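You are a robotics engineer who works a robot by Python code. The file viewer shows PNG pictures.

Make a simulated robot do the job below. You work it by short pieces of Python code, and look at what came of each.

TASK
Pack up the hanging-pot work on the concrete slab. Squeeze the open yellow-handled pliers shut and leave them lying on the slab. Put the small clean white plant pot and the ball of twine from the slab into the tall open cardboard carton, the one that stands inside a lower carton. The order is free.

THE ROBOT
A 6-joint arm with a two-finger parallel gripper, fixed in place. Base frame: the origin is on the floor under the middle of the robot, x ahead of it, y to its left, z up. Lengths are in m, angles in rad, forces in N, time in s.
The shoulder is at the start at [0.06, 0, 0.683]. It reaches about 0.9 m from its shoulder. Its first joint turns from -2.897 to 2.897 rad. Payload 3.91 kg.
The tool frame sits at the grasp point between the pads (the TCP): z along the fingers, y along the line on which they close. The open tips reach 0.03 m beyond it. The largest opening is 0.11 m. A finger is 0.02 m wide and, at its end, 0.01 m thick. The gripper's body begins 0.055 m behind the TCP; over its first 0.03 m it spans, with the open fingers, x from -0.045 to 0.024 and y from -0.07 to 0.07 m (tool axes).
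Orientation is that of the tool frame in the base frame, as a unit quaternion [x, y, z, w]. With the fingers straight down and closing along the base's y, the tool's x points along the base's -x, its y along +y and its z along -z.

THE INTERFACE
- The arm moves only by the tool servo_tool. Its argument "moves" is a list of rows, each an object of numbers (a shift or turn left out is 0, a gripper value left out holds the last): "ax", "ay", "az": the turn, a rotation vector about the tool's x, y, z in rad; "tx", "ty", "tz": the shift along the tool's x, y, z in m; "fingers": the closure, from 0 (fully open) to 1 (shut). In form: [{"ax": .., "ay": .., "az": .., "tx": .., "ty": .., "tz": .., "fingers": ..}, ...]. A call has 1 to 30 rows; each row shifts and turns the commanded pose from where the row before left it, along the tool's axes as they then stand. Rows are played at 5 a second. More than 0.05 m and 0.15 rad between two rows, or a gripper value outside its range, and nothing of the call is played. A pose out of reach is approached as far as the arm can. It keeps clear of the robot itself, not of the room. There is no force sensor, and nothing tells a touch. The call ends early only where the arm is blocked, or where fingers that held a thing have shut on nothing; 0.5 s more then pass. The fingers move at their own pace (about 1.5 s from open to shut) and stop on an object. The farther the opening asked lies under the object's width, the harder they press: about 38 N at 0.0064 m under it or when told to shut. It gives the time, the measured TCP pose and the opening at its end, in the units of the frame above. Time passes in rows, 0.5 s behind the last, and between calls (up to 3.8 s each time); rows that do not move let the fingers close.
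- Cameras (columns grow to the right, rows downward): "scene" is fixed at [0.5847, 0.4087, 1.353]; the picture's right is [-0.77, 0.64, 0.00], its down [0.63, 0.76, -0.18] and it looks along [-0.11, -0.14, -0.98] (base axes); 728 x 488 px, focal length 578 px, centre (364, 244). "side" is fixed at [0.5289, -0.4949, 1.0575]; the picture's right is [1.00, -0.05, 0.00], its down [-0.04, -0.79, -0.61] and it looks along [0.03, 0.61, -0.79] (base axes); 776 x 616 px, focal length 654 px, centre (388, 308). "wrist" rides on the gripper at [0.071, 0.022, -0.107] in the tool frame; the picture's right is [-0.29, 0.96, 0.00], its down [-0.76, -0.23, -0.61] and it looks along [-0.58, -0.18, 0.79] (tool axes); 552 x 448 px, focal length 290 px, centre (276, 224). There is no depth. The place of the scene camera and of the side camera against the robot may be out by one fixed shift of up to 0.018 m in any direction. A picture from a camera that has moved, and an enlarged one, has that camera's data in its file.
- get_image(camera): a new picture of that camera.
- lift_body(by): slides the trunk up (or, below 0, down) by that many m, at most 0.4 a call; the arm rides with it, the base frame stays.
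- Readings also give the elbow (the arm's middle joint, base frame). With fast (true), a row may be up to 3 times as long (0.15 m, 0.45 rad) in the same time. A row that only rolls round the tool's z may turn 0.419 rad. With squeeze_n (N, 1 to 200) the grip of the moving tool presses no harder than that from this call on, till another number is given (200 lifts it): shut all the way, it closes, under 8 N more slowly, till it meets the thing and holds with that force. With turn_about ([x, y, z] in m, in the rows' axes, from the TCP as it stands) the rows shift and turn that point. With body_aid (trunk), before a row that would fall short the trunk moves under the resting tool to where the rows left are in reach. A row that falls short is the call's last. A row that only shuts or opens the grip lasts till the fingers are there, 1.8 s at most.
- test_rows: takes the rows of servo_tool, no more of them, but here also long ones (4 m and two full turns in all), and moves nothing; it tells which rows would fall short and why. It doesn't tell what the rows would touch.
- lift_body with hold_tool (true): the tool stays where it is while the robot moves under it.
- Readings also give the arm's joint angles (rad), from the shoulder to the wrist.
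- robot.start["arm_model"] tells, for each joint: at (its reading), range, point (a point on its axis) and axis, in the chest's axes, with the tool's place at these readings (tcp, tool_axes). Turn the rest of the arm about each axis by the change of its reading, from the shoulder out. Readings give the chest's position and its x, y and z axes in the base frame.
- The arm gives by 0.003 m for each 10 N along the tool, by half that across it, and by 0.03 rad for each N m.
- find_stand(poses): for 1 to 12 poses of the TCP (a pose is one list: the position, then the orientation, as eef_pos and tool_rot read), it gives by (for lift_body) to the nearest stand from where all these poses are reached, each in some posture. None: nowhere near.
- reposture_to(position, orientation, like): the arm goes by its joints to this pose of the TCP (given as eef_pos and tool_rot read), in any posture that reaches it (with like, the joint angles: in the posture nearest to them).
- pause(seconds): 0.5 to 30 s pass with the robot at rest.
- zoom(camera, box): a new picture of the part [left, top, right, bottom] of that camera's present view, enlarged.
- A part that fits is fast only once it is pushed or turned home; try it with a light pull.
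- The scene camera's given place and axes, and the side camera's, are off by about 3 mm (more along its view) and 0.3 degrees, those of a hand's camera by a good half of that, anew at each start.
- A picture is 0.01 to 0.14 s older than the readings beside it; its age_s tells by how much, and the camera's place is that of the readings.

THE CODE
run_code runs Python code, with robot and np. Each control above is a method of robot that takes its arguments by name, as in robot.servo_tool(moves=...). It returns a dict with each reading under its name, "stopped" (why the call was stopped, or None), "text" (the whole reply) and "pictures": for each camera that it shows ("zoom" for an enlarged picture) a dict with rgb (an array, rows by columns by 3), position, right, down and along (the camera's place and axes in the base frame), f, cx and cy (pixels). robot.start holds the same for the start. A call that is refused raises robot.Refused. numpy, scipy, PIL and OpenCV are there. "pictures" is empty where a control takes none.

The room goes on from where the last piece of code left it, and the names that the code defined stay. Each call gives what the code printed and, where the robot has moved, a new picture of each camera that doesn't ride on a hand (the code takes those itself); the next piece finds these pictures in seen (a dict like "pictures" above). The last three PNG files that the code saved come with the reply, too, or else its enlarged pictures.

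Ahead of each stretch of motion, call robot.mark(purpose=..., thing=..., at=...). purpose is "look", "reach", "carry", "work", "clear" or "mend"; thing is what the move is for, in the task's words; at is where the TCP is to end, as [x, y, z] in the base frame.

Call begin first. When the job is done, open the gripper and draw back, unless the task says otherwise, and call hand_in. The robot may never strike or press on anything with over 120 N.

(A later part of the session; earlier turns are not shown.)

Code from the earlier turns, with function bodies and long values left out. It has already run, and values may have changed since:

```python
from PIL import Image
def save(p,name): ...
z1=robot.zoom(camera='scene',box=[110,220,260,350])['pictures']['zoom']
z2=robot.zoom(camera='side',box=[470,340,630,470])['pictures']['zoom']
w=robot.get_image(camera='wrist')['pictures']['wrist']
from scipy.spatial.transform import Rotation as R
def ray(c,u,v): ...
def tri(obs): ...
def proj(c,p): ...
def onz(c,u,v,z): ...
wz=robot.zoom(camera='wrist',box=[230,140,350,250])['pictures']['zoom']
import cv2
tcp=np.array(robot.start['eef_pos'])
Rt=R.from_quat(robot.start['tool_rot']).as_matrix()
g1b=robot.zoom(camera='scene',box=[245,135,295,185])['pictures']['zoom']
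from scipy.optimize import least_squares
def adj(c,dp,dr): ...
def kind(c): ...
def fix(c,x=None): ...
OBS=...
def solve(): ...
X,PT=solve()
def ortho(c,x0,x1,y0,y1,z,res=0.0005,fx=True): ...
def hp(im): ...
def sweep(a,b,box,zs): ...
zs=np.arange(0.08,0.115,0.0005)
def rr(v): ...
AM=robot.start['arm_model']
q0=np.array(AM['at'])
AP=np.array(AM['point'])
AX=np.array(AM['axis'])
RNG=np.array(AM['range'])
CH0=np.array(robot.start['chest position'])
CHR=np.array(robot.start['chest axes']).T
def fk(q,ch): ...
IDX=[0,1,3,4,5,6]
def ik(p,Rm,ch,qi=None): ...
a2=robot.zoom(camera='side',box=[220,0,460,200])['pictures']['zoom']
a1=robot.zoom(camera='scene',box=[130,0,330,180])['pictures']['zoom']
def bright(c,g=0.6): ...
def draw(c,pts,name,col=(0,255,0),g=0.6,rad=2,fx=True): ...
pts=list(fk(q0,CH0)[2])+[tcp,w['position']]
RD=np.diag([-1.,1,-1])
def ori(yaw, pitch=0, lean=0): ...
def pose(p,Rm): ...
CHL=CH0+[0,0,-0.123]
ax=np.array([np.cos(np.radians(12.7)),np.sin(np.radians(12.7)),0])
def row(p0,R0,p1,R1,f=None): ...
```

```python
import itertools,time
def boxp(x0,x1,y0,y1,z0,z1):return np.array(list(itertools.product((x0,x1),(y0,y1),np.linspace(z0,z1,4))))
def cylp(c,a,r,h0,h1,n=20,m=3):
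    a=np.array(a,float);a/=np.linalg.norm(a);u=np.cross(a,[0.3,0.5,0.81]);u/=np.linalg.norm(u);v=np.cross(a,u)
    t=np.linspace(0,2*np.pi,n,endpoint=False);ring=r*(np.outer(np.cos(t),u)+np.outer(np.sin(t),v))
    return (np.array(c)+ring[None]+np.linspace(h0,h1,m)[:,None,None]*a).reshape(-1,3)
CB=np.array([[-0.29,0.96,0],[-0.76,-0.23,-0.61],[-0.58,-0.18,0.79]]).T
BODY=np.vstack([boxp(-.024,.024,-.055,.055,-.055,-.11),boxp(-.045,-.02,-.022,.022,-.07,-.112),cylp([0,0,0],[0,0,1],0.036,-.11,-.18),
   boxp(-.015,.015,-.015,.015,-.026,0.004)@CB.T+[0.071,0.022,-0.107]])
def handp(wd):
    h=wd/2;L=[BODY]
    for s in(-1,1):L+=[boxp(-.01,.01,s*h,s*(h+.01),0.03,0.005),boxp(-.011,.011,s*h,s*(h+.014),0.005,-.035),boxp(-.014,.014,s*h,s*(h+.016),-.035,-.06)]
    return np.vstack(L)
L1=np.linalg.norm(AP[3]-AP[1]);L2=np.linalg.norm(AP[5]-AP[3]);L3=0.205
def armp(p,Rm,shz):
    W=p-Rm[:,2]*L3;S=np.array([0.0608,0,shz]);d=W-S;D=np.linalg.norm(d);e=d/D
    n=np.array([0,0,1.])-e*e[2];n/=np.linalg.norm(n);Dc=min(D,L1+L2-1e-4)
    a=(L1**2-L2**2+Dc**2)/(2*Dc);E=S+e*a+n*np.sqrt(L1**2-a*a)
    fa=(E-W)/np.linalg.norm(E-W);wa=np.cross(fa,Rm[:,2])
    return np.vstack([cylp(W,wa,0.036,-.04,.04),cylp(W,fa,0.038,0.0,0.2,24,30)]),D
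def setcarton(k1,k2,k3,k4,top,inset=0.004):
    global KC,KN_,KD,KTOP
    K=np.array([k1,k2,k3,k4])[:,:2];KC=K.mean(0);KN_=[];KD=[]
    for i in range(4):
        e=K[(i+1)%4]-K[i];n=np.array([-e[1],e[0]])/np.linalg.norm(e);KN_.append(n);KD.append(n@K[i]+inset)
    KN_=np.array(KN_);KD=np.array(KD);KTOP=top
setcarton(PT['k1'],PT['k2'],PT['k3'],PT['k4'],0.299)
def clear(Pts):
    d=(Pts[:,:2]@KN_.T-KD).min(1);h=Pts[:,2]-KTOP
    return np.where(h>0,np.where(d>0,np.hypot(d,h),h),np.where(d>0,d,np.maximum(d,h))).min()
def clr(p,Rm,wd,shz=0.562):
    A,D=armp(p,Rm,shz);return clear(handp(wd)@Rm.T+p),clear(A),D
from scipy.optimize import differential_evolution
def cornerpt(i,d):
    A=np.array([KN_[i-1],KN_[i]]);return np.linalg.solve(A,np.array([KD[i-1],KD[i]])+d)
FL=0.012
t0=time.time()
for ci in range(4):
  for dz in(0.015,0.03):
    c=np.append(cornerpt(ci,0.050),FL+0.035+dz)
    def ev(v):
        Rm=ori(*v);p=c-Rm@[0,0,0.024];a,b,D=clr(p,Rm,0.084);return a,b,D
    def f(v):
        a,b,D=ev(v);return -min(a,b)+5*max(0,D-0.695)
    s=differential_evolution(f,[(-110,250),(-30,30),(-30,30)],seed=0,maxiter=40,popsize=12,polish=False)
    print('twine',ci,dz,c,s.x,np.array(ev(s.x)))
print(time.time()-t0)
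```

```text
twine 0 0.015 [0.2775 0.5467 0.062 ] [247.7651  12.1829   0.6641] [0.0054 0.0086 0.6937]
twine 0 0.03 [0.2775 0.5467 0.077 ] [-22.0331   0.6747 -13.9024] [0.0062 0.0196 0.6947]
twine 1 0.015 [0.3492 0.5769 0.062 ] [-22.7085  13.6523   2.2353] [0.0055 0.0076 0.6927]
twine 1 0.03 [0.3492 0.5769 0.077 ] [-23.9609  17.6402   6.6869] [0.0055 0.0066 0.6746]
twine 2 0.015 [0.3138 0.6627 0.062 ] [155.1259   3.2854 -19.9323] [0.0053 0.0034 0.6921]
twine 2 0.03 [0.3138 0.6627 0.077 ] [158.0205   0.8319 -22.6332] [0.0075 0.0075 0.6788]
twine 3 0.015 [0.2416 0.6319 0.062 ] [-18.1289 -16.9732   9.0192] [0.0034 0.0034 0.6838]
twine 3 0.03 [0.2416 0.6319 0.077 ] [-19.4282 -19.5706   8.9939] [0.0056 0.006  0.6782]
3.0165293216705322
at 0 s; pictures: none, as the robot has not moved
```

```python
TAP=11.0
def potp():
    t=np.linspace(0,2*np.pi,36,endpoint=False)
    return np.vstack([np.c_[r*np.cos(t),r*np.sin(t),np.full(36,z)] for r,z in[(0.0602,0.09),(0.042,0)]])
def potgrip(side,depth=0.024,lean=TAP,pitch=0):
    # tool pose in pot frame (origin bottom centre); pot lies on the tool's side*y
    Rm=ori(0,pitch,side*lean);rim=np.array([0,-side*0.058,0.09])
    return rim+Rm@[0,0,depth-0.03],Rm
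print(potgrip(1))
def potev(c,yaw,tx,ty,side,pitch=0,depth=0.024):
    Rp=R.from_euler('z',yaw,degrees=True).as_matrix()@R.from_rotvec(np.radians([tx,ty,0])).as_matrix()
    pp=potp()@Rp.T;o=np.array([c[0],c[1],FL-pp[:,2].min()])
    g,Rg=potgrip(side,depth,pitch=pitch);p=o+Rp@g;Rm=Rp@Rg
    a,b,D=clr(p,Rm,0.022);return a,b,clear(pp+o),D,p,Rm
for ci in range(4):
  for side in(1,-1):
   for tm in(0.01,5):
    c=cornerpt(ci,0.070)
    def f(v):
        a,b,cc,D,_,_=potev(c,v[0],v[1],0,side,v[2]);return -min(a,b)+5*max(0,D-0.694)
    s=differential_evolution(f,[(-110,250),(-tm,tm),(-12,12)],seed=0,maxiter=40,popsize=12,polish=False)
    print('pot',ci,side,tm,c,s.x,np.array(potev(c,s.x[0],s.x[1],0,side,s.x[2])[:4]))
```

```text
(array([ 0.    , -0.0591,  0.0959]), array([[-1.    ,  0.    ,  0.    ],
       [ 0.    ,  0.9816,  0.1908],
       [ 0.    ,  0.1908, -0.9816]]))
pot 0 1 0.01 [0.2881 0.5729] [233.2819  -0.0074  -0.783 ] [-0.0218 -0.0223  0.0098  0.694 ]
pot 0 1 5 [0.2881 0.5729] [220.8551  -4.9991  -0.7229] [-0.0002 -0.0023  0.0026  0.694 ]
pot 0 -1 0.01 [0.2881 0.5729] [-77.5661  -0.0043 -11.9957] [-0.0273 -0.0272  0.0098  0.6939]
pot 0 -1 5 [0.2881 0.5729] [-75.996    4.9993  -7.5875] [-0.0088 -0.0088  0.0023  0.6853]
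pot 1 1 0.01 [0.3231 0.5876] [-109.8413   -0.0097    0.6402] [-0.0061 -0.0085  0.0098  0.6938]
pot 1 1 5 [0.3231 0.5876] [-109.8206   -4.9943    2.2614] [0.0087 0.0107 0.0042 0.6939]
pot 1 -1 0.01 [0.3231 0.5876] [105.4044   0.0031 -11.6796] [-0.0253 -0.0247  0.0099  0.673 ]
pot 1 -1 5 [0.3231 0.5876] [103.5327   4.9999 -11.9878] [-0.0073 -0.002   0.0023  0.6848]
pot 2 1 0.01 [0.303  0.6364] [-24.2961  -0.0099  -3.4689] [-0.0042 -0.0042  0.0099  0.6348]
pot 2 1 5 [0.303  0.6364] [-24.4985  -4.9771  -4.4596] [0.0118 0.0118 0.0043 0.6545]
pot 2 -1 0.01 [0.303  0.6364] [193.1529   0.003  -11.9817] [-0.0123 -0.0124  0.0098  0.6306]
pot 2 -1 5 [0.303  0.6364] [192.9102   4.9997 -10.8906] [0.0063 0.0063 0.0023 0.6474]
pot 3 1 0.01 [0.2678 0.6213] [63.0095 -0.009   0.4118] [ 0.0034 -0.0035  0.0098  0.6938]
pot 3 1 5 [0.2678 0.6213] [65.4791 -4.8376  1.3233] [0.0125 0.0125 0.0044 0.6902]
pot 3 -1 0.01 [0.2678 0.6213] [194.0364   0.0072  -7.1075] [-0.0134 -0.0136  0.0098  0.6143]
pot 3 -1 5 [0.2678 0.6213] [202.6385   4.9998   1.5359] [0.0031 0.0029 0.0022 0.6528]
at 0 s; pictures: none, as the robot has not moved
```

```python
from scipy.spatial.transform import Slerp
from scipy.ndimage import gaussian_filter1d
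ST={'p':tcp.copy(),'R':Rt.copy(),'f':0.0}
def upd(r):
    ST['p']=np.array(r['eef_pos']);ST['R']=R.from_quat(r['tool_rot']).as_matrix();ST['r']=r
def plan(wps,v=0.04,wv=0.12,blend=0.0,ease=2.0,start=None):
    p0,R0,f0=start if start is not None else (ST['p'],ST['R'],ST['f'])
    Ps=[p0]+[np.array(a[0],float) for a in wps];Rs=[R0]+[a[1] for a in wps];Fs=[f0]
    for a in wps:Fs.append(a[2] if len(a)>2 and a[2] is not None else Fs[-1])
    seg=[max(np.linalg.norm(Ps[i+1]-Ps[i])/v,R.from_matrix(Rs[i].T@Rs[i+1]).magnitude()/wv,1e-3) for i in range(len(wps))]
    S=np.r_[0,np.cumsum(seg)];N=600;s=np.linspace(0,S[-1],N)
    Q=Slerp(S,R.from_matrix(np.array(Rs)))(s).as_quat()
    for i in range(1,N):
        if Q[i]@Q[i-1]<0:Q[i]*=-1
    D=np.c_[np.array([np.interp(s,S,np.array(Ps)[:,k]) for k in range(3)]).T,Q,np.interp(s,S,Fs)]
    if blend>0:
        E=np.vstack([2*D[0]-D[:0:-1],D,2*D[-1]-D[-2::-1]]);D=gaussian_filter1d(E,blend/S[-1]*N,axis=0,mode='nearest')[N-1:2*N-1]
    n=max(2,int(np.ceil(S[-1]+ease)));k=np.arange(n)+0.5
    wgt=np.minimum(1,np.minimum(k,n-k)/ease);u=np.cumsum(wgt)/wgt.sum()*S[-1]
    O=np.array([np.interp(u,s,D[:,j]) for j in range(8)]).T
    poses=[(o[:3],R.from_quat(o[3:7]).as_matrix(),float(np.clip(o[7],0,1))) for o in O]
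    rows=[];a,B=p0,R0;ch=max(Fs)-min(Fs)>1e-6
    for p,Rm,f in poses:rows.append(row(a,B,p,Rm,f if ch else None));a,B=p,Rm
    return rows,poses
def go(wps,test=True,kw={},**k):
    rows,poses=plan(wps,**k)
    assert len(rows)<=30,len(rows)
    if test:
        t=robot.test_rows(moves=rows)['text']
        if 'every row is in reach' not in t:print('NOT MOVED',t);return None
    r=robot.servo_tool(moves=rows,**kw);upd(r);ST['f']=poses[-1][2]
    print(len(rows),'rows; stopped',r['stopped'],'pos',ST['p'],'err',ST['p']-poses[-1][0],'rot err',R.from_matrix(ST['R']@poses[-1][1].T).as_rotvec(),'w',r['width'],'q',r['joint angles'],'chest',r['chest position'])
    return r
Rpl=ori(12.7,37);corner=np.array([0.8858,0.0297,0.096])-0.066*ax;Ppl=corner-Rpl@[0.01,0,0.03]
pre=Ppl+[0,0,0.045]-0.02*ax
robot.mark(purpose='reach',thing='yellow-handled pliers',at=[float(x) for x in Ppl])
r=robot.lift_body(by=-0.12);upd(r);print(r['text'])
r=go([(pre,Rpl)])
w1=robot.get_image(camera='wrist')['pictures']['wrist'];save(w1,'w1.png')
```

```text
time: 2.0
eef_pos: [0.5377, 0.0636, 0.4384]
tool_rot: [0.0, 1.0, -0.001, 0.001]
width: 0.1102
joint angles: [-0.133, 0.737, 0.0, 1.428, -0.002, 0.977, 0.133]
elbow: [0.2808, 0.0274, 0.8514]
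trunk travel left (down, up): [-0.003, 0.587]
chest position: [-0.0023, -0.0005, 0.5634]
chest axes: [[1.0, 0.0, 0.0031], [0.0, 1.0, -0.0009], [-0.0031, 0.0009, 1.0]]
12 rows; stopped None pos [0.7932 0.0075 0.1686] err [ 0.0011 -0.0011 -0.0024] rot err [-0.0022  0.0007 -0.0006] w 0.1102 q [0.031, 1.672, 0.0, 0.546, 0.473, 0.333, -0.653] chest [-0.0021, -0.0006, 0.5634]
at 6 s; pictures: scene, side, w1.png
```

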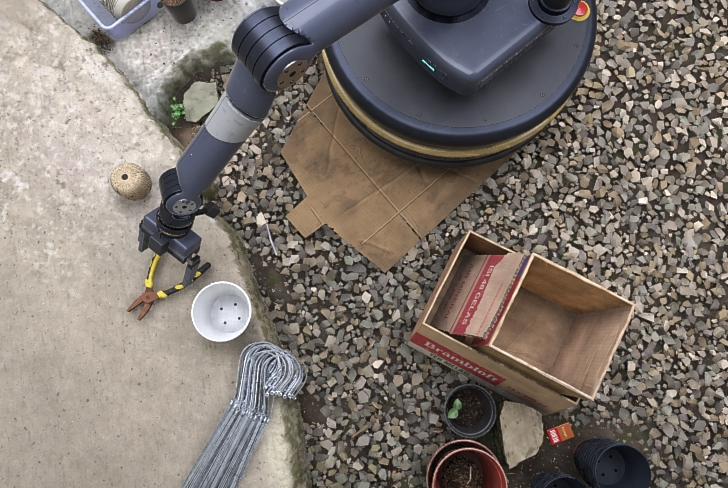

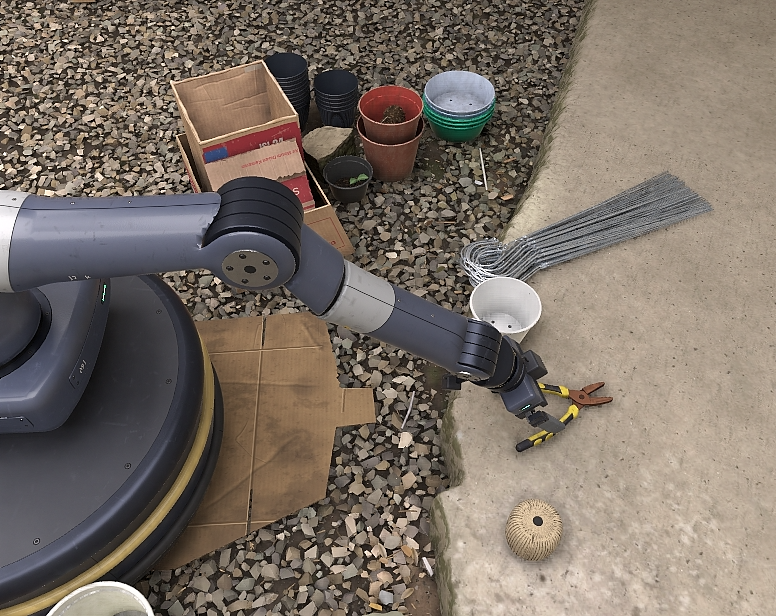

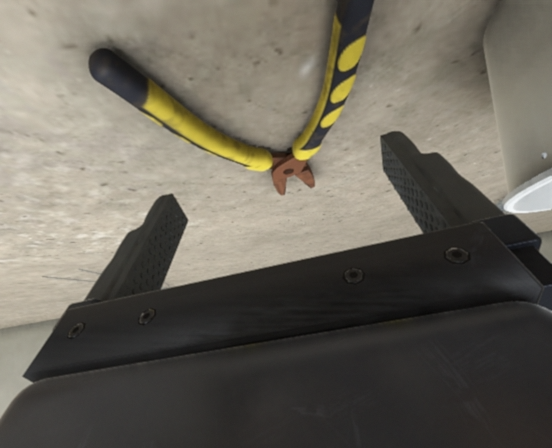

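```python
w1z=robot.zoom(camera='wrist',box=[200,30,420,210])['pictures']['zoom'];save(w1z,'w1z.png')
f2=robot.zoom(camera='side',box=[480,345,620,460])['pictures']['zoom']
f1=robot.zoom(camera='scene',box=[120,215,245,300])['pictures']['zoom']
r=robot.get_image(camera='wrist');print(r['text']);print(w1['position'],w1z['position'],ST['p']+ST['R']@[0.071,0.022,-0.107])
tips=[ST['p']+ST['R']@np.array([x,y,0.03]) for x in(-.01,.01) for y in(-.065,-.055,.055,.065)]
draw(f1,tips,'f1.png');draw(f2,tips,'f2.png')
for n in('pivot','sp1','sp3','j1','j2'):print(n,proj(fix(w1z),PT[n]))
print(proj(fix(w1),PT['h1']))
for a in(z1,z2,wz):print(sweep(a,w1,(0.745,0.80,-0.02,0.035),zs))
```

```text
taken
[0.6696 0.0035 0.2105] [0.6696 0.0035 0.2105] [0.6703 0.0025 0.2114]
pivot [224.5461 366.1712]
sp1 [379.8739  82.0362]
sp3 [331.8392 231.8002]
j1 [211.4107 421.7809]
j2 [284.9095 402.7229]
[108.4782  77.0174]
(np.float64(0.08), np.float64(0.1))
(np.float64(0.1145), np.float64(0.18))
(np.float64(0.111), np.float64(0.13))
at 6 s; pictures: w1z.png, f1.png, f2.png
```

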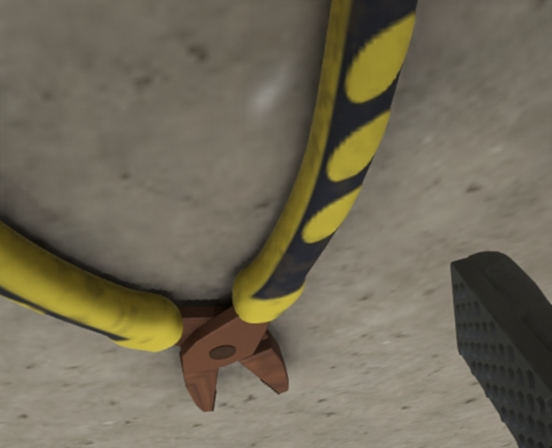

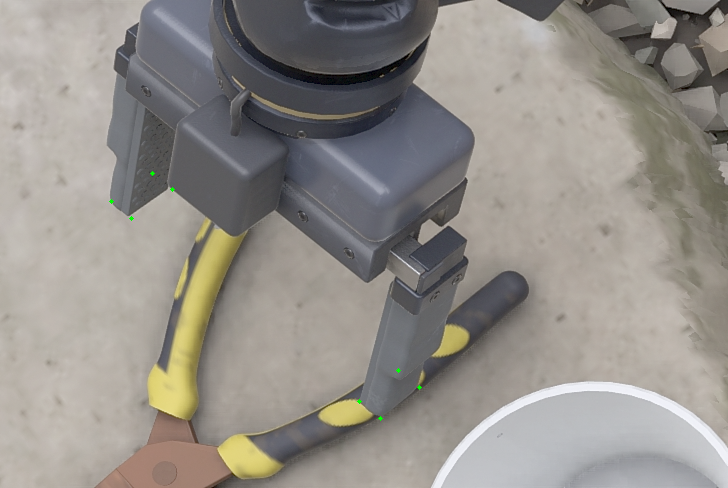

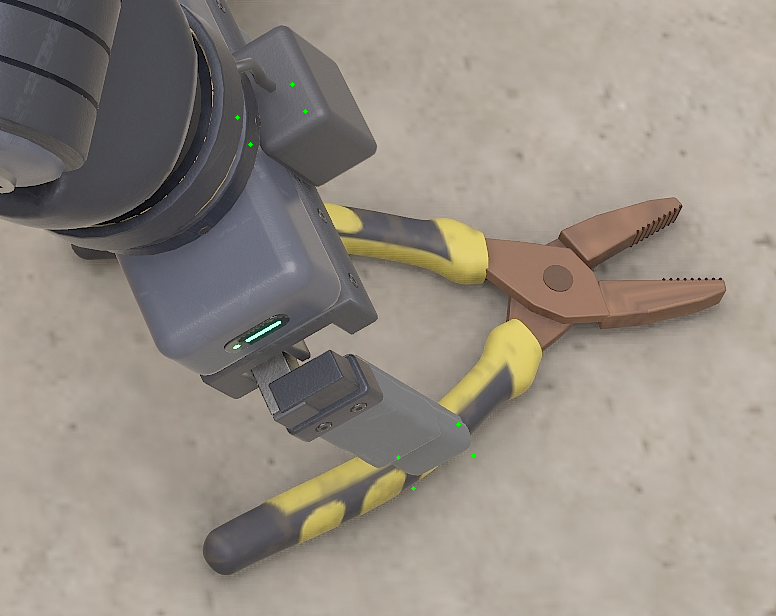

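```python
CT=Rt.T@(w['position']-tcp);CRt=Rt.T@np.array([w['right'],w['down'],w['along']]).T
def toolfrom(c):
    B=np.array([c['right'],c['down'],c['along']]).T;Rm=R.from_matrix(B@CRt.T).as_matrix();return c['position']-Rm@CT,Rm
print(CT,toolfrom(w1)[0],ST['p'],R.from_matrix(toolfrom(w1)[1]@Rpl.T).as_rotvec())
fa=robot.zoom(camera='side',box=[520,395,575,445])['pictures']['zoom']
fb=robot.zoom(camera='scene',box=[170,245,215,295])['pictures']['zoom']
pp,RR=toolfrom(w1)
tips=[pp+RR@np.array([x,y,0.03]) for x in(-.01,.01) for y in(-.065,-.055,.055,.065)]
draw(fa,tips,'fa.png');draw(fb,tips,'fb.png')
OBS['pivot'].append((w1z,222,353));OBS['sp3'].append((w1z,331,216));OBS['j1'].append((w1z,212,410));OBS['j2'].append((w1z,283,393))
OBS['sp2']=[(z1,376,229),(z2,274,213),(wz,344,194),(w1z,360,146)]
OBS['h1'].append((w1,107,67))
OBS['wspot']=[(z2,262,275),(wz,309,184),(w1z,265,94)]
X,PT=solve()
zs=np.arange(0.085,0.11,0.0005)
for a in(z1,z2,wz):print(sweep(a,w1,(0.745,0.80,-0.02,0.035),zs))
print(sweep(z1,z2,(0.745,0.80,-0.02,0.035),zs))
draw(w1,tips,'w1.png',g=0.8,rad=1)
```

```text
[ 0.0698  0.0215 -0.1061] [0.7909 0.0085 0.1676] [0.7932 0.0075 0.1686] [-0.0025  0.0018 -0.0017]
cost 21.664507767650896 151
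[[ 0.0112 -0.0007 -0.0022]
 [ 0.0024 -0.0003 -0.0017]
 [ 0.004   0.0002 -0.0012]
 [-0.0014  0.0002  0.0015]
 [-0.0017  0.0008  0.0035]
 [ 0.0001 -0.0007 -0.0004]
 [ 0.0053  0.002  -0.0017]]
pivot [0.8866 0.0299 0.1012] [0.0014 0.0013 0.0014]
h1 [ 0.7693 -0.053   0.0956] [0.0013 0.0013 0.0016]
h2 [0.7453 0.0551 0.0963] [0.0013 0.0013 0.0019]
j1 [0.9383 0.027  0.0996] [0.0015 0.0014 0.0014]
j2 [0.9319 0.0558 0.0999] [0.0015 0.0014 0.0014]
sp1 [0.7761 0.0567 0.1016] [0.0013 0.0014 0.0018]
sp3 [0.8207 0.0552 0.1021] [0.0013 0.0013 0.0015]
A [0.7796 0.1507 0.1007] [0.0016 0.0014 0.003 ]
C [0.7624 0.1911 0.1005] [0.0013 0.0014 0.0019]
D [0.7912 0.1794 0.1005] [0.0013 0.0014 0.0019]
wh2 [0.8186 0.1983 0.1701] [0.0013 0.0014 0.0017]
wh1 [0.7713 0.1156 0.1699] [0.0014 0.0014 0.0027]
tw [ 0.7606 -0.1923  0.1592] [0.0014 0.0014 0.0018]
k1 [0.2463 0.4776 0.2942] [0.0019 0.002  0.0028]
k2 [0.4179 0.5503 0.2919] [0.0016 0.002  0.0027]
k3 [0.3406 0.7373 0.2941] [0.0021 0.0028 0.0035]
k4 [0.168  0.6631 0.2994] [0.0025 0.0027 0.0035]
l1 [0.2701 0.3653 0.1585] [0.0019 0.0019 0.0028]
l2 [0.4711 0.4485 0.1604] [0.0016 0.0018 0.0026]
gr [ 0.5123  0.4692 -0.0075] [0.0018 0.0021 0.0033]
sp2 [0.7982 0.0577 0.1018] [0.0013 0.0013 0.0015]
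wspot [0.793  0.039  0.0892] [0.0015 0.0013 0.0017]
(np.float64(0.1085), np.float64(0.16))
(np.float64(0.1095), np.float64(0.14))
(np.float64(0.1095), np.float64(0.15))
(np.float64(0.0885), np.float64(0.98))
at 6 s; pictures: fa.png, fb.png, w1.png
```

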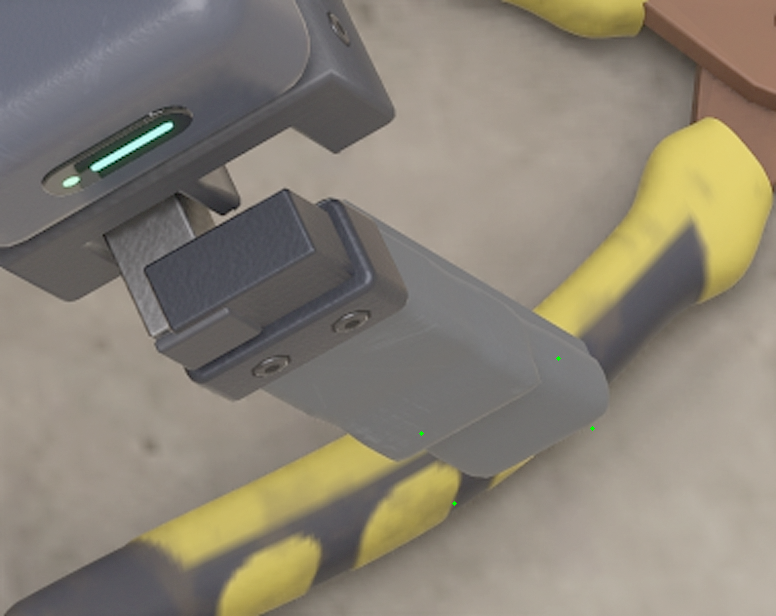

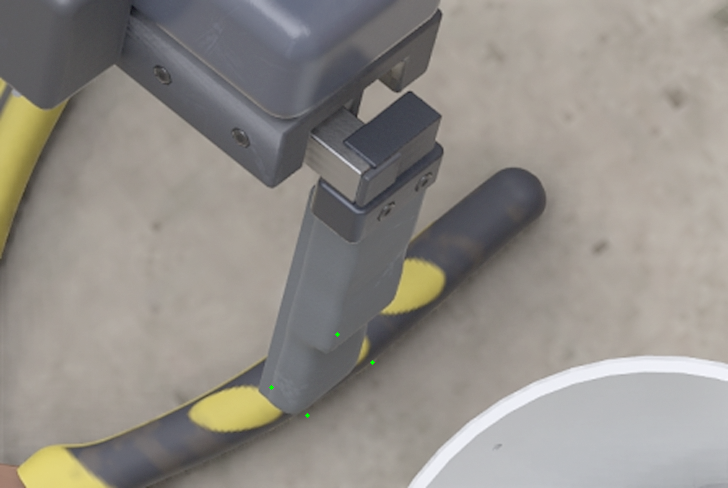

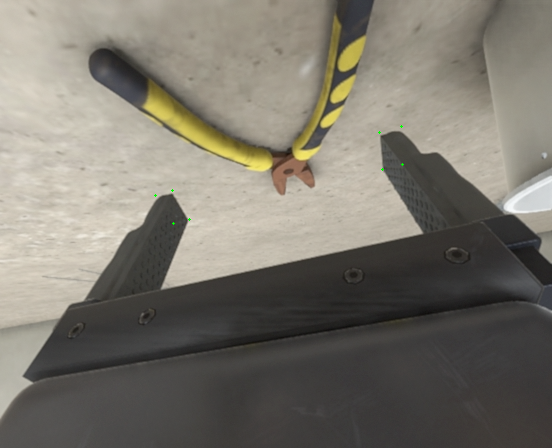

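```python
fc=robot.zoom(camera='scene',box=[130,215,180,262])['pictures']['zoom']
cur=(ST['p']+toolfrom(w1)[0])/2
tips=[cur+Rpl@np.array([x,y,0.03]) for x in(-.01,.01) for y in(-.065,-.055,.055,.065)]+[cur+Rpl@np.array([x,y,-0.055]) for x in(-.0228,.0228) for y in(-.0545,.0545)]
draw(fc,tips,'fc.png');draw(fa,tips,'fa.png')
p,e=tri([(fix(f1),146,91),(fix(f2),352,280)]);print(p,e,Rpl.T@(p-cur))
for uv in[(76,330),(147,316),(353,275),(457,255)]:
    o,d=ray(fix(w),*uv);o=Rt.T@(o-tcp);d=Rt.T@d;print(o+d*(0.0232-o[0])/d[0])
A=ortho(w1,0.74,0.86,-0.06,0.06,0.089,0.0003);B=ortho(z2,0.74,0.86,-0.06,0.06,0.089,0.0003)
Image.fromarray(np.hstack([A,B])).save('o.png')
zs=np.arange(0.08,0.10,0.0005)
for a in(z1,z2,wz):print(sweep(a,w1z,(0.775,0.81,-0.005,0.038),zs))
```

```text
[ 0.7841 -0.0402  0.233 ] [0.0004, 0.0004] [-0.0245 -0.0453 -0.0629]
[ 0.0232 -0.044  -0.0645]
[ 0.0232 -0.024  -0.0646]
[ 0.0232  0.0243 -0.0646]
[ 0.0232  0.0444 -0.0647]
(np.float64(0.088), np.float64(0.95))
(np.float64(0.088), np.float64(0.92))
(np.float64(0.088), np.float64(0.95))
at 6 s; pictures: fc.png, fa.png, o.png
```

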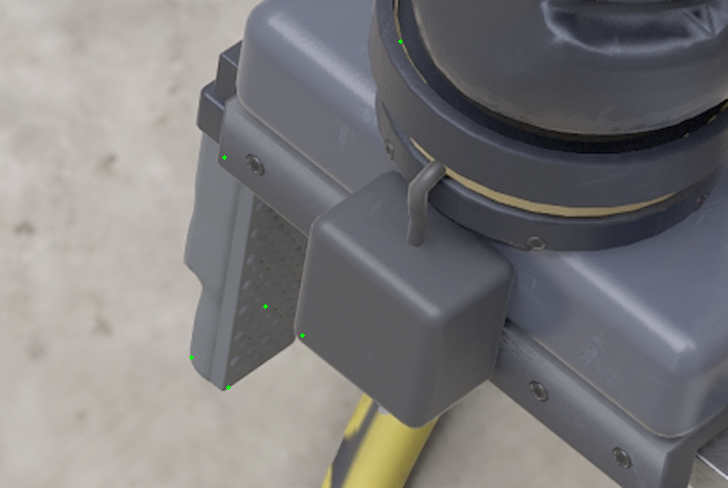

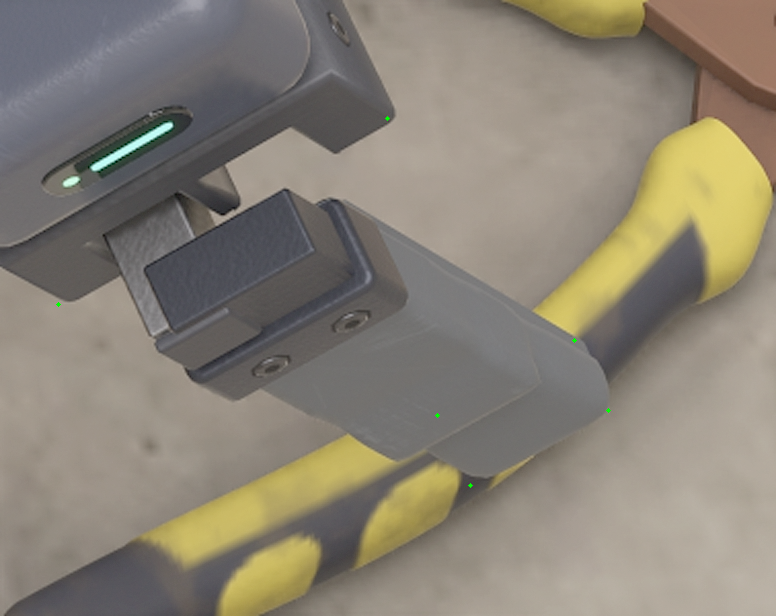

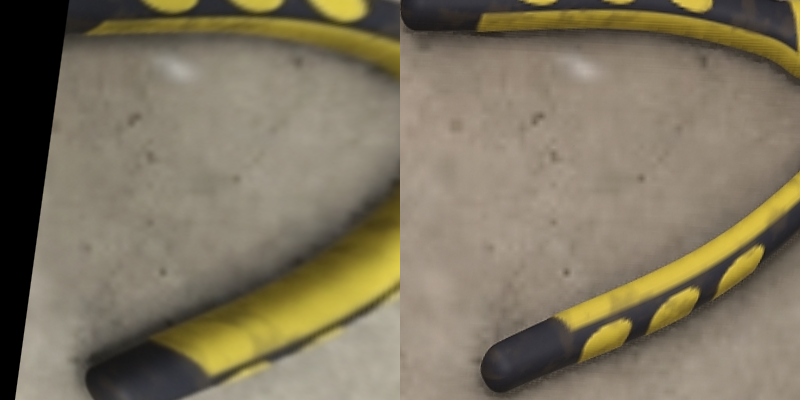

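```python
ST['p']=np.array([0.794,0.0074,0.1675]);ST['R']=Rpl.copy()
Ppl=np.array([0.8124,0.0132,0.1203])
robot.mark(purpose='reach',thing='yellow-handled pliers',at=[float(x) for x in Ppl])
r=go([(Ppl+[0,0,0.02]-0.003*ax,Rpl),(Ppl,Rpl)],v=0.02,blend=0.4)
w2=robot.get_image(camera='wrist')['pictures']['wrist'];save(w2,'w2.png')
f2=robot.zoom(camera='side',box=[500,370,620,460])['pictures']['zoom'];draw(f2,[],'f2.png',g=0.8)
f1=robot.zoom(camera='scene',box=[120,230,235,320])['pictures']['zoom'];draw(f1,[],'f1.png',g=0.7)
print(toolfrom(w2)[0])
```

```text
5 rows; stopped None pos [0.8122 0.0146 0.1233] err [-0.0002  0.0014  0.003 ] rot err [-0.0006  0.0028  0.0001] w 0.1102 q [0.019, 1.901, 0.0, 0.182, 0.328, 0.456, -0.49] chest [-0.002, -0.0006, 0.5634]
[0.8099 0.0153 0.1218]
at 7 s; pictures: scene, side, w2.png, f2.png, f1.png
```

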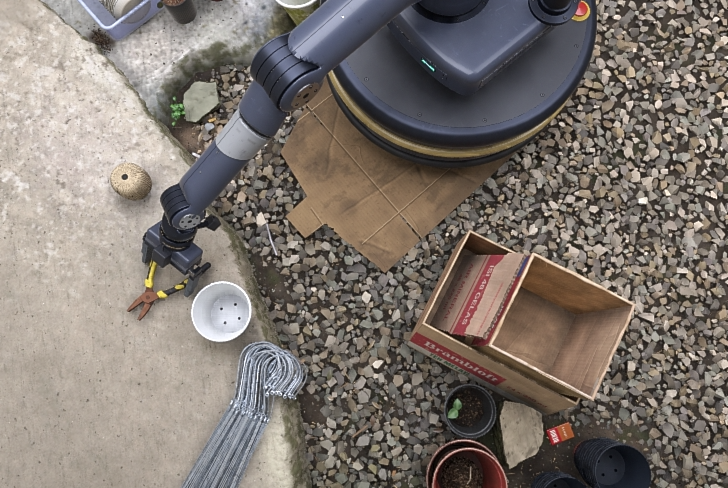

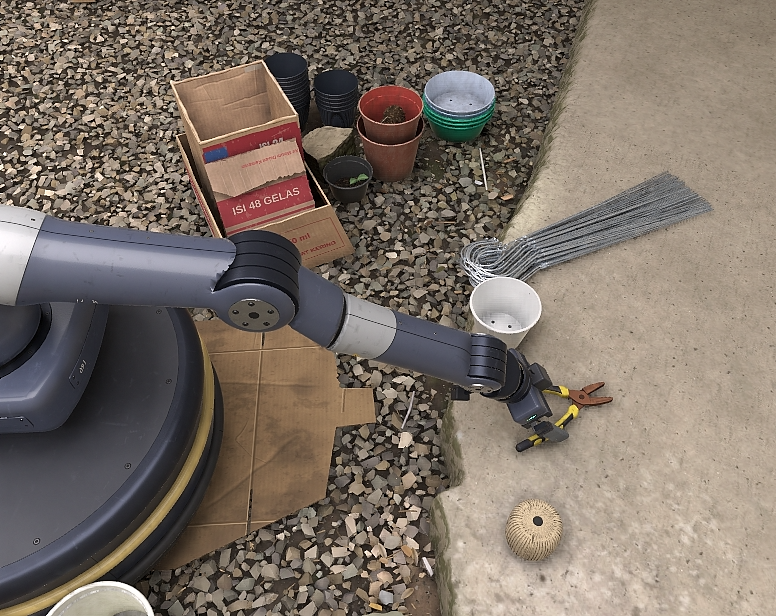

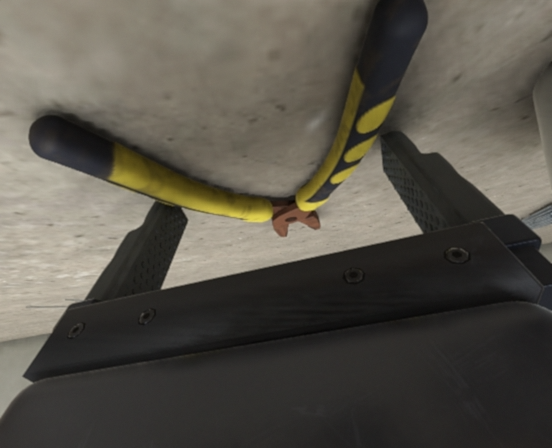

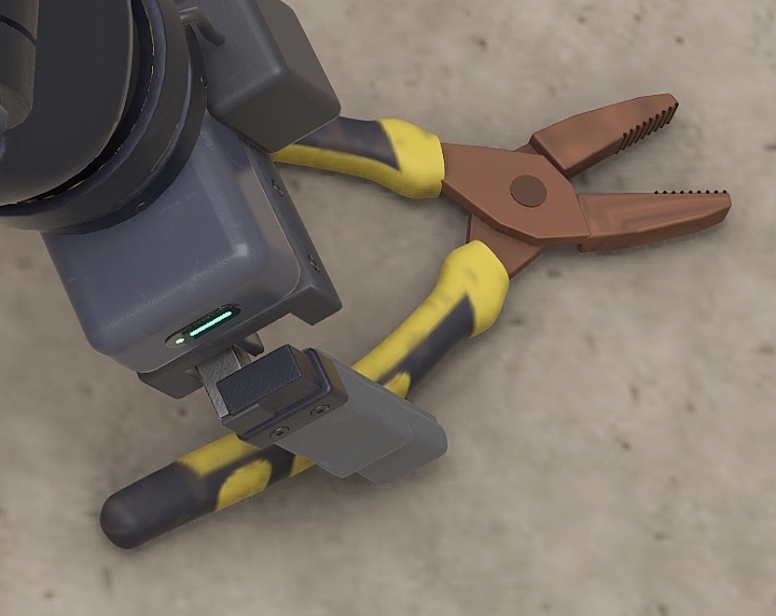

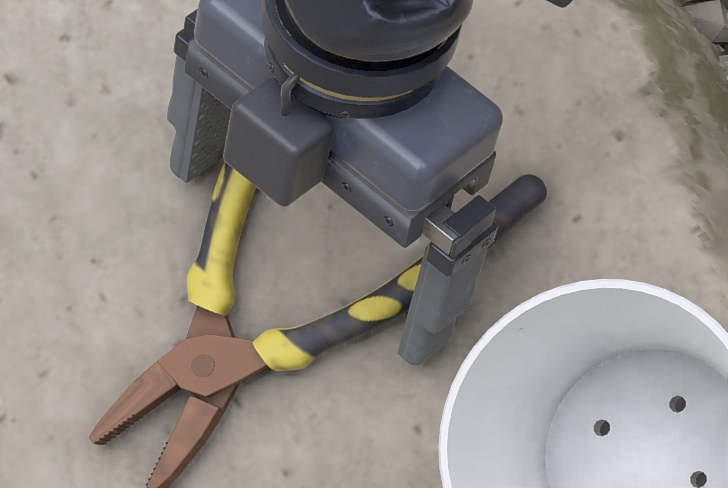

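```python
p,e=tri([(fix(f1),204,72),(fix(f2),313,263)]);T=p-Rpl@[-0.0232,-0.0442,-0.0646];print(T,e,(T+Rpl@[0.01,0,0.03]))
for a in(z1,z2):print(sweep(a,w2,(0.755,0.79,-0.015,0.03),zs))
```

```text
[0.8119 0.0143 0.1212] [0.0002, 0.0002] [0.8217 0.0165 0.0913]
(np.float64(0.09), np.float64(0.73))
(np.float64(0.0905), np.float64(0.91))
at 7 s; pictures: none, as the robot has not moved
```

```python
robot.mark(purpose='work',thing='yellow-handled pliers',at=[float(x) for x in Ppl])
r=robot.servo_tool(moves=[{'fingers':1.0}],squeeze_n=30);upd(r);ST['f']=1.0;print(r['text'])
w3=robot.get_image(camera='wrist')['pictures']['wrist'];save(w3,'w3.png')
f2=robot.zoom(camera='side',box=[490,360,630,460])['pictures']['zoom'];draw(f2,[],'f2.png',g=0.8)
f1=robot.zoom(camera='scene',box=[115,235,235,330])['pictures']['zoom'];draw(f1,[],'f1.png',g=0.7)
```

```text
time: 9.3
eef_pos: [0.8126, 0.0145, 0.1233]
tool_rot: [-0.104, 0.942, 0.035, 0.316]
width: 0.0577
joint angles: [0.019, 1.901, 0.0, 0.182, 0.335, 0.45, -0.496]
elbow: [0.4134, -0.0077, 0.4718]
joints allow a turn about the tool's z of: [3.491, -2.443]
trunk travel left (down, up): [-0.003, 0.587]
chest position: [-0.0021, -0.0005, 0.5634]
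chest axes: [[1.0, -0.0001, 0.0028], [0.0001, 1.0, -0.0007], [-0.0028, 0.0007, 1.0]]
at 9 s; pictures: scene, side, w3.png, f2.png, f1.png
```

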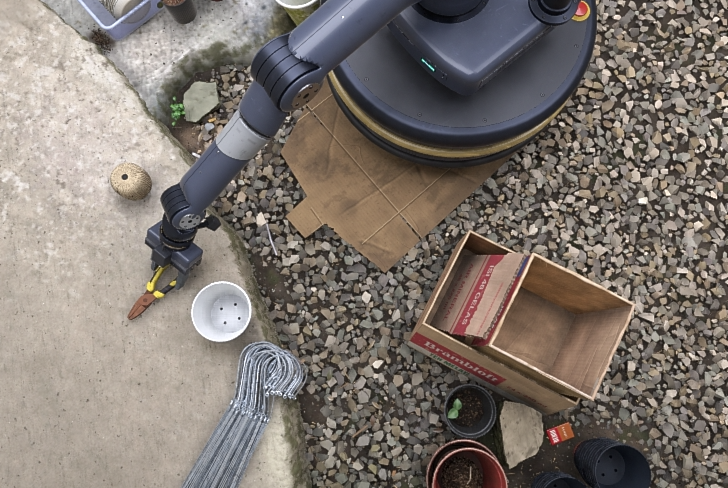

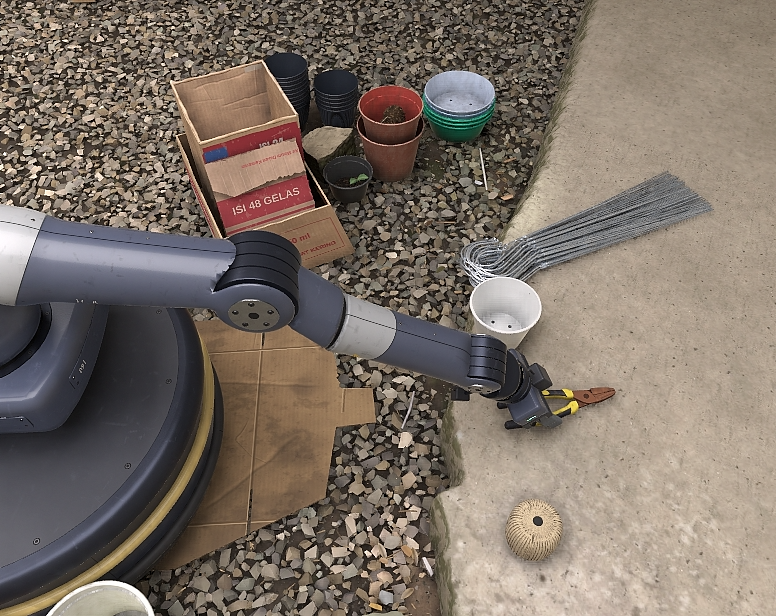

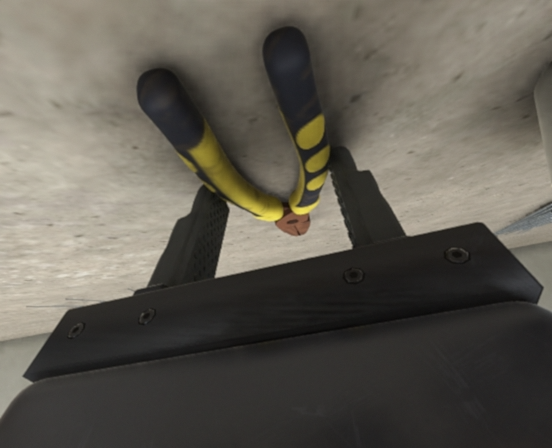

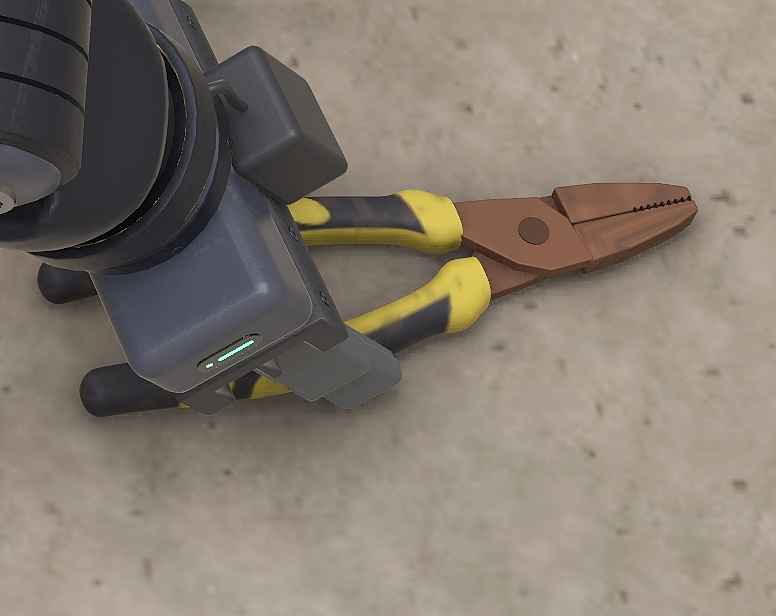

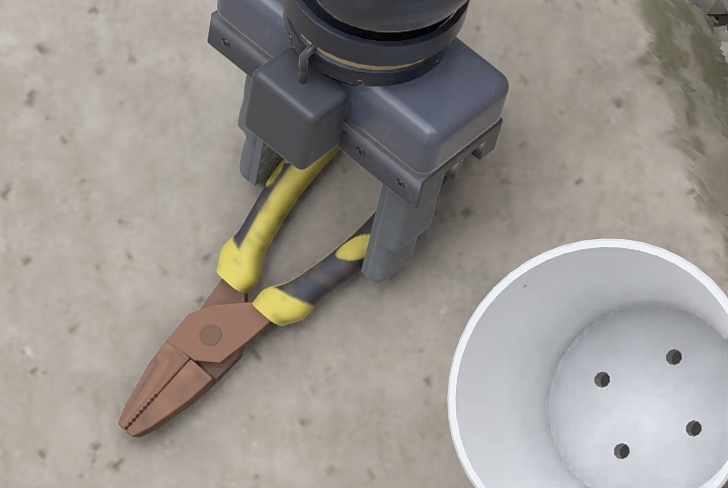

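```python
TW=np.array([0.7606,-0.1923,0.124]);CHL=np.array(r['chest position'])
Rtw=ori(-15.3,20);Ptw=TW-Rtw@[0,0,0.021]
print(Ptw,ik(Ptw,Rtw,CHL))
ST['p']=np.array([0.8122,0.0144,0.122]);ST['R']=Rpl.copy()
print(robot.test_rows(moves=[row(ST['p'],Rpl,Ptw+[0,0,0.08],Rtw),row(Ptw+[0,0,0.08],Rtw,Ptw,Rtw)])['text'])
up=ST['p']+[-0.012,-0.003,0.06]
robot.mark(purpose='clear',thing='yellow-handled pliers',at=[float(x) for x in up])
robot.servo_tool(moves=[{'fingers':0.25}]);ST['f']=0.25
robot.mark(purpose='reach',thing='ball of twine',at=[float(x) for x in Ptw])
pre=Ptw-Rtw[:,2]*0.065
r=go([(up,Rpl,0.15),(pre+[0,0.05,0.035],ori(-11,22),0.0),(pre,Rtw,0.0)],blend=0.6)
w4=robot.get_image(camera='wrist')['pictures']['wrist']
t=np.linspace(0,2*np.pi,40)
draw(w4,list(TW+0.039*np.c_[np.cos(t),np.sin(t),0*t])+[PT['tw']],'w4.png',g=0.9,rad=1)
f2=robot.zoom(camera='side',box=[490,360,630,460])['pictures']['zoom'];draw(f2,[],'f2.png',g=0.9)
```

```text
[ 0.7537 -0.1904  0.1437] (array([ 0.2658,  1.7886,  0.    ,  0.2459, -0.0005,  0.758 ,  0.0012]), np.float64(2.2689703921741886e-08))
every row is in reach
10 rows; stopped None pos [ 0.7289 -0.1842  0.203 ] err [-0.0033  0.0003 -0.0018] rot err [ 0.0086  0.001  -0.0004] w 0.1085 q [0.271, 1.541, 0.0, 0.616, 0.01, 0.644, -0.009] chest [-0.0021, -0.0007, 0.5634]
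at 12 s; pictures: scene, side, w4.png, f2.png
```

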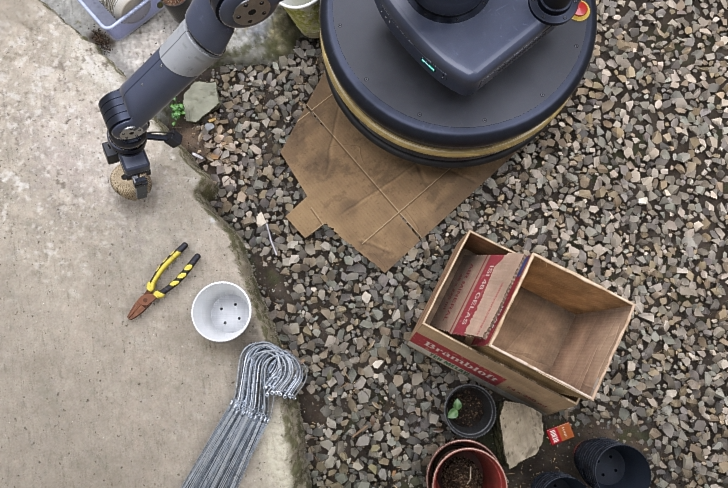

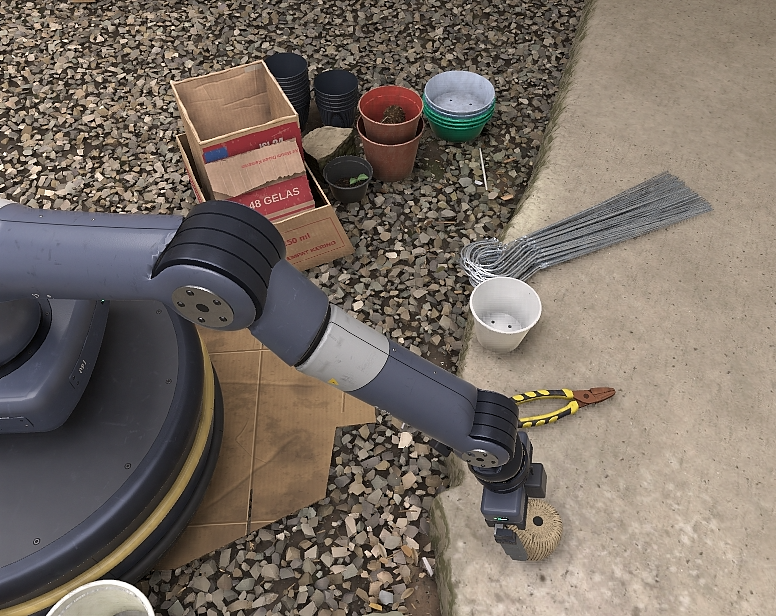

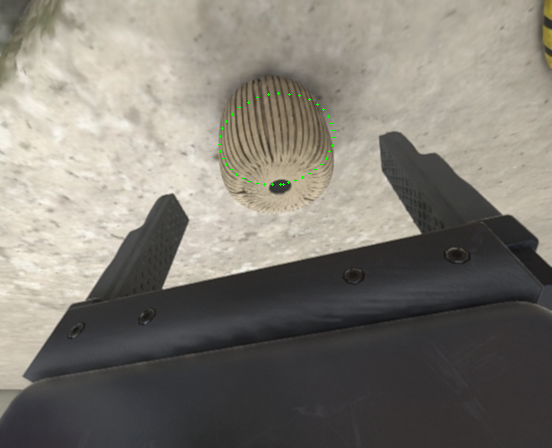

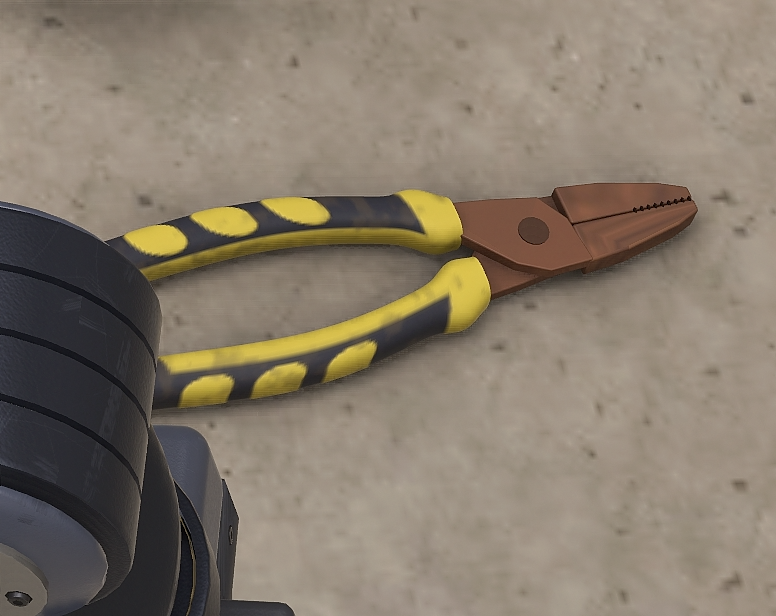

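```python
CT=np.array([0.071,0.022,-0.107])
pp,RR=toolfrom(w4);print(pp,pre,R.from_matrix(RR@Rtw.T).as_rotvec(),onz(fix(w4),280,186.5,0.1592))
ST['p']=pp;ST['R']=Rtw.copy()
TW[:2]=(TW[:2]+onz(fix(w4),280,186.5,0.1592)[:2])/2;Ptw=TW-Rtw@[0,0,0.021]
robot.mark(purpose='reach',thing='ball of twine',at=[float(x) for x in Ptw])
r=go([(Ptw,Rtw)],v=0.025)
if r and not r['stopped']:
    r=robot.servo_tool(moves=[{'fingers':1.0}],squeeze_n=20);upd(r);ST['f']=1.0;print(r['text'])
w5=robot.get_image(camera='wrist')['pictures']['wrist'];save(w5,'w5.png');print(toolfrom(w5)[0],Ptw)
f2=robot.zoom(camera='side',box=[470,470,600,580])['pictures']['zoom'];draw(f2,[],'f2.png',g=0.8)
```

```text
[ 0.7298 -0.1851  0.2029] [ 0.7322 -0.1845  0.2048] [ 0.0061  0.0018 -0.003 ] [ 0.7612 -0.1949  0.1592]
5 rows; stopped None pos [ 0.7539 -0.1908  0.1445] err [-0.0001  0.0009  0.0008] rot err [0.0083 0.0011 0.0015] w 0.1085 q [0.271, 1.812, 0.0, 0.199, 0.009, 0.787, -0.007] chest [-0.0021, -0.0007, 0.5634]
time: 15.9
eef_pos: [0.7547, -0.1907, 0.1448]
tool_rot: [0.132, 0.976, -0.023, 0.172]
width: 0.0714
joint angles: [0.267, 1.806, 0.0, 0.209, 0.0, 0.78, 0.0]
elbow: [0.4056, -0.0934, 0.5072]
joints allow a turn about the tool's z of: [2.967, -2.967]
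trunk travel left (down, up): [-0.003, 0.587]
chest position: [-0.0021, -0.0007, 0.5634]
chest axes: [[1.0, 0.0, 0.0028], [0.0, 1.0, -0.0004], [-0.0028, 0.0004, 1.0]]
[ 0.7547 -0.19    0.1458] [ 0.754  -0.1917  0.1437]
at 16 s; pictures: scene, side, w5.png, f2.png
```

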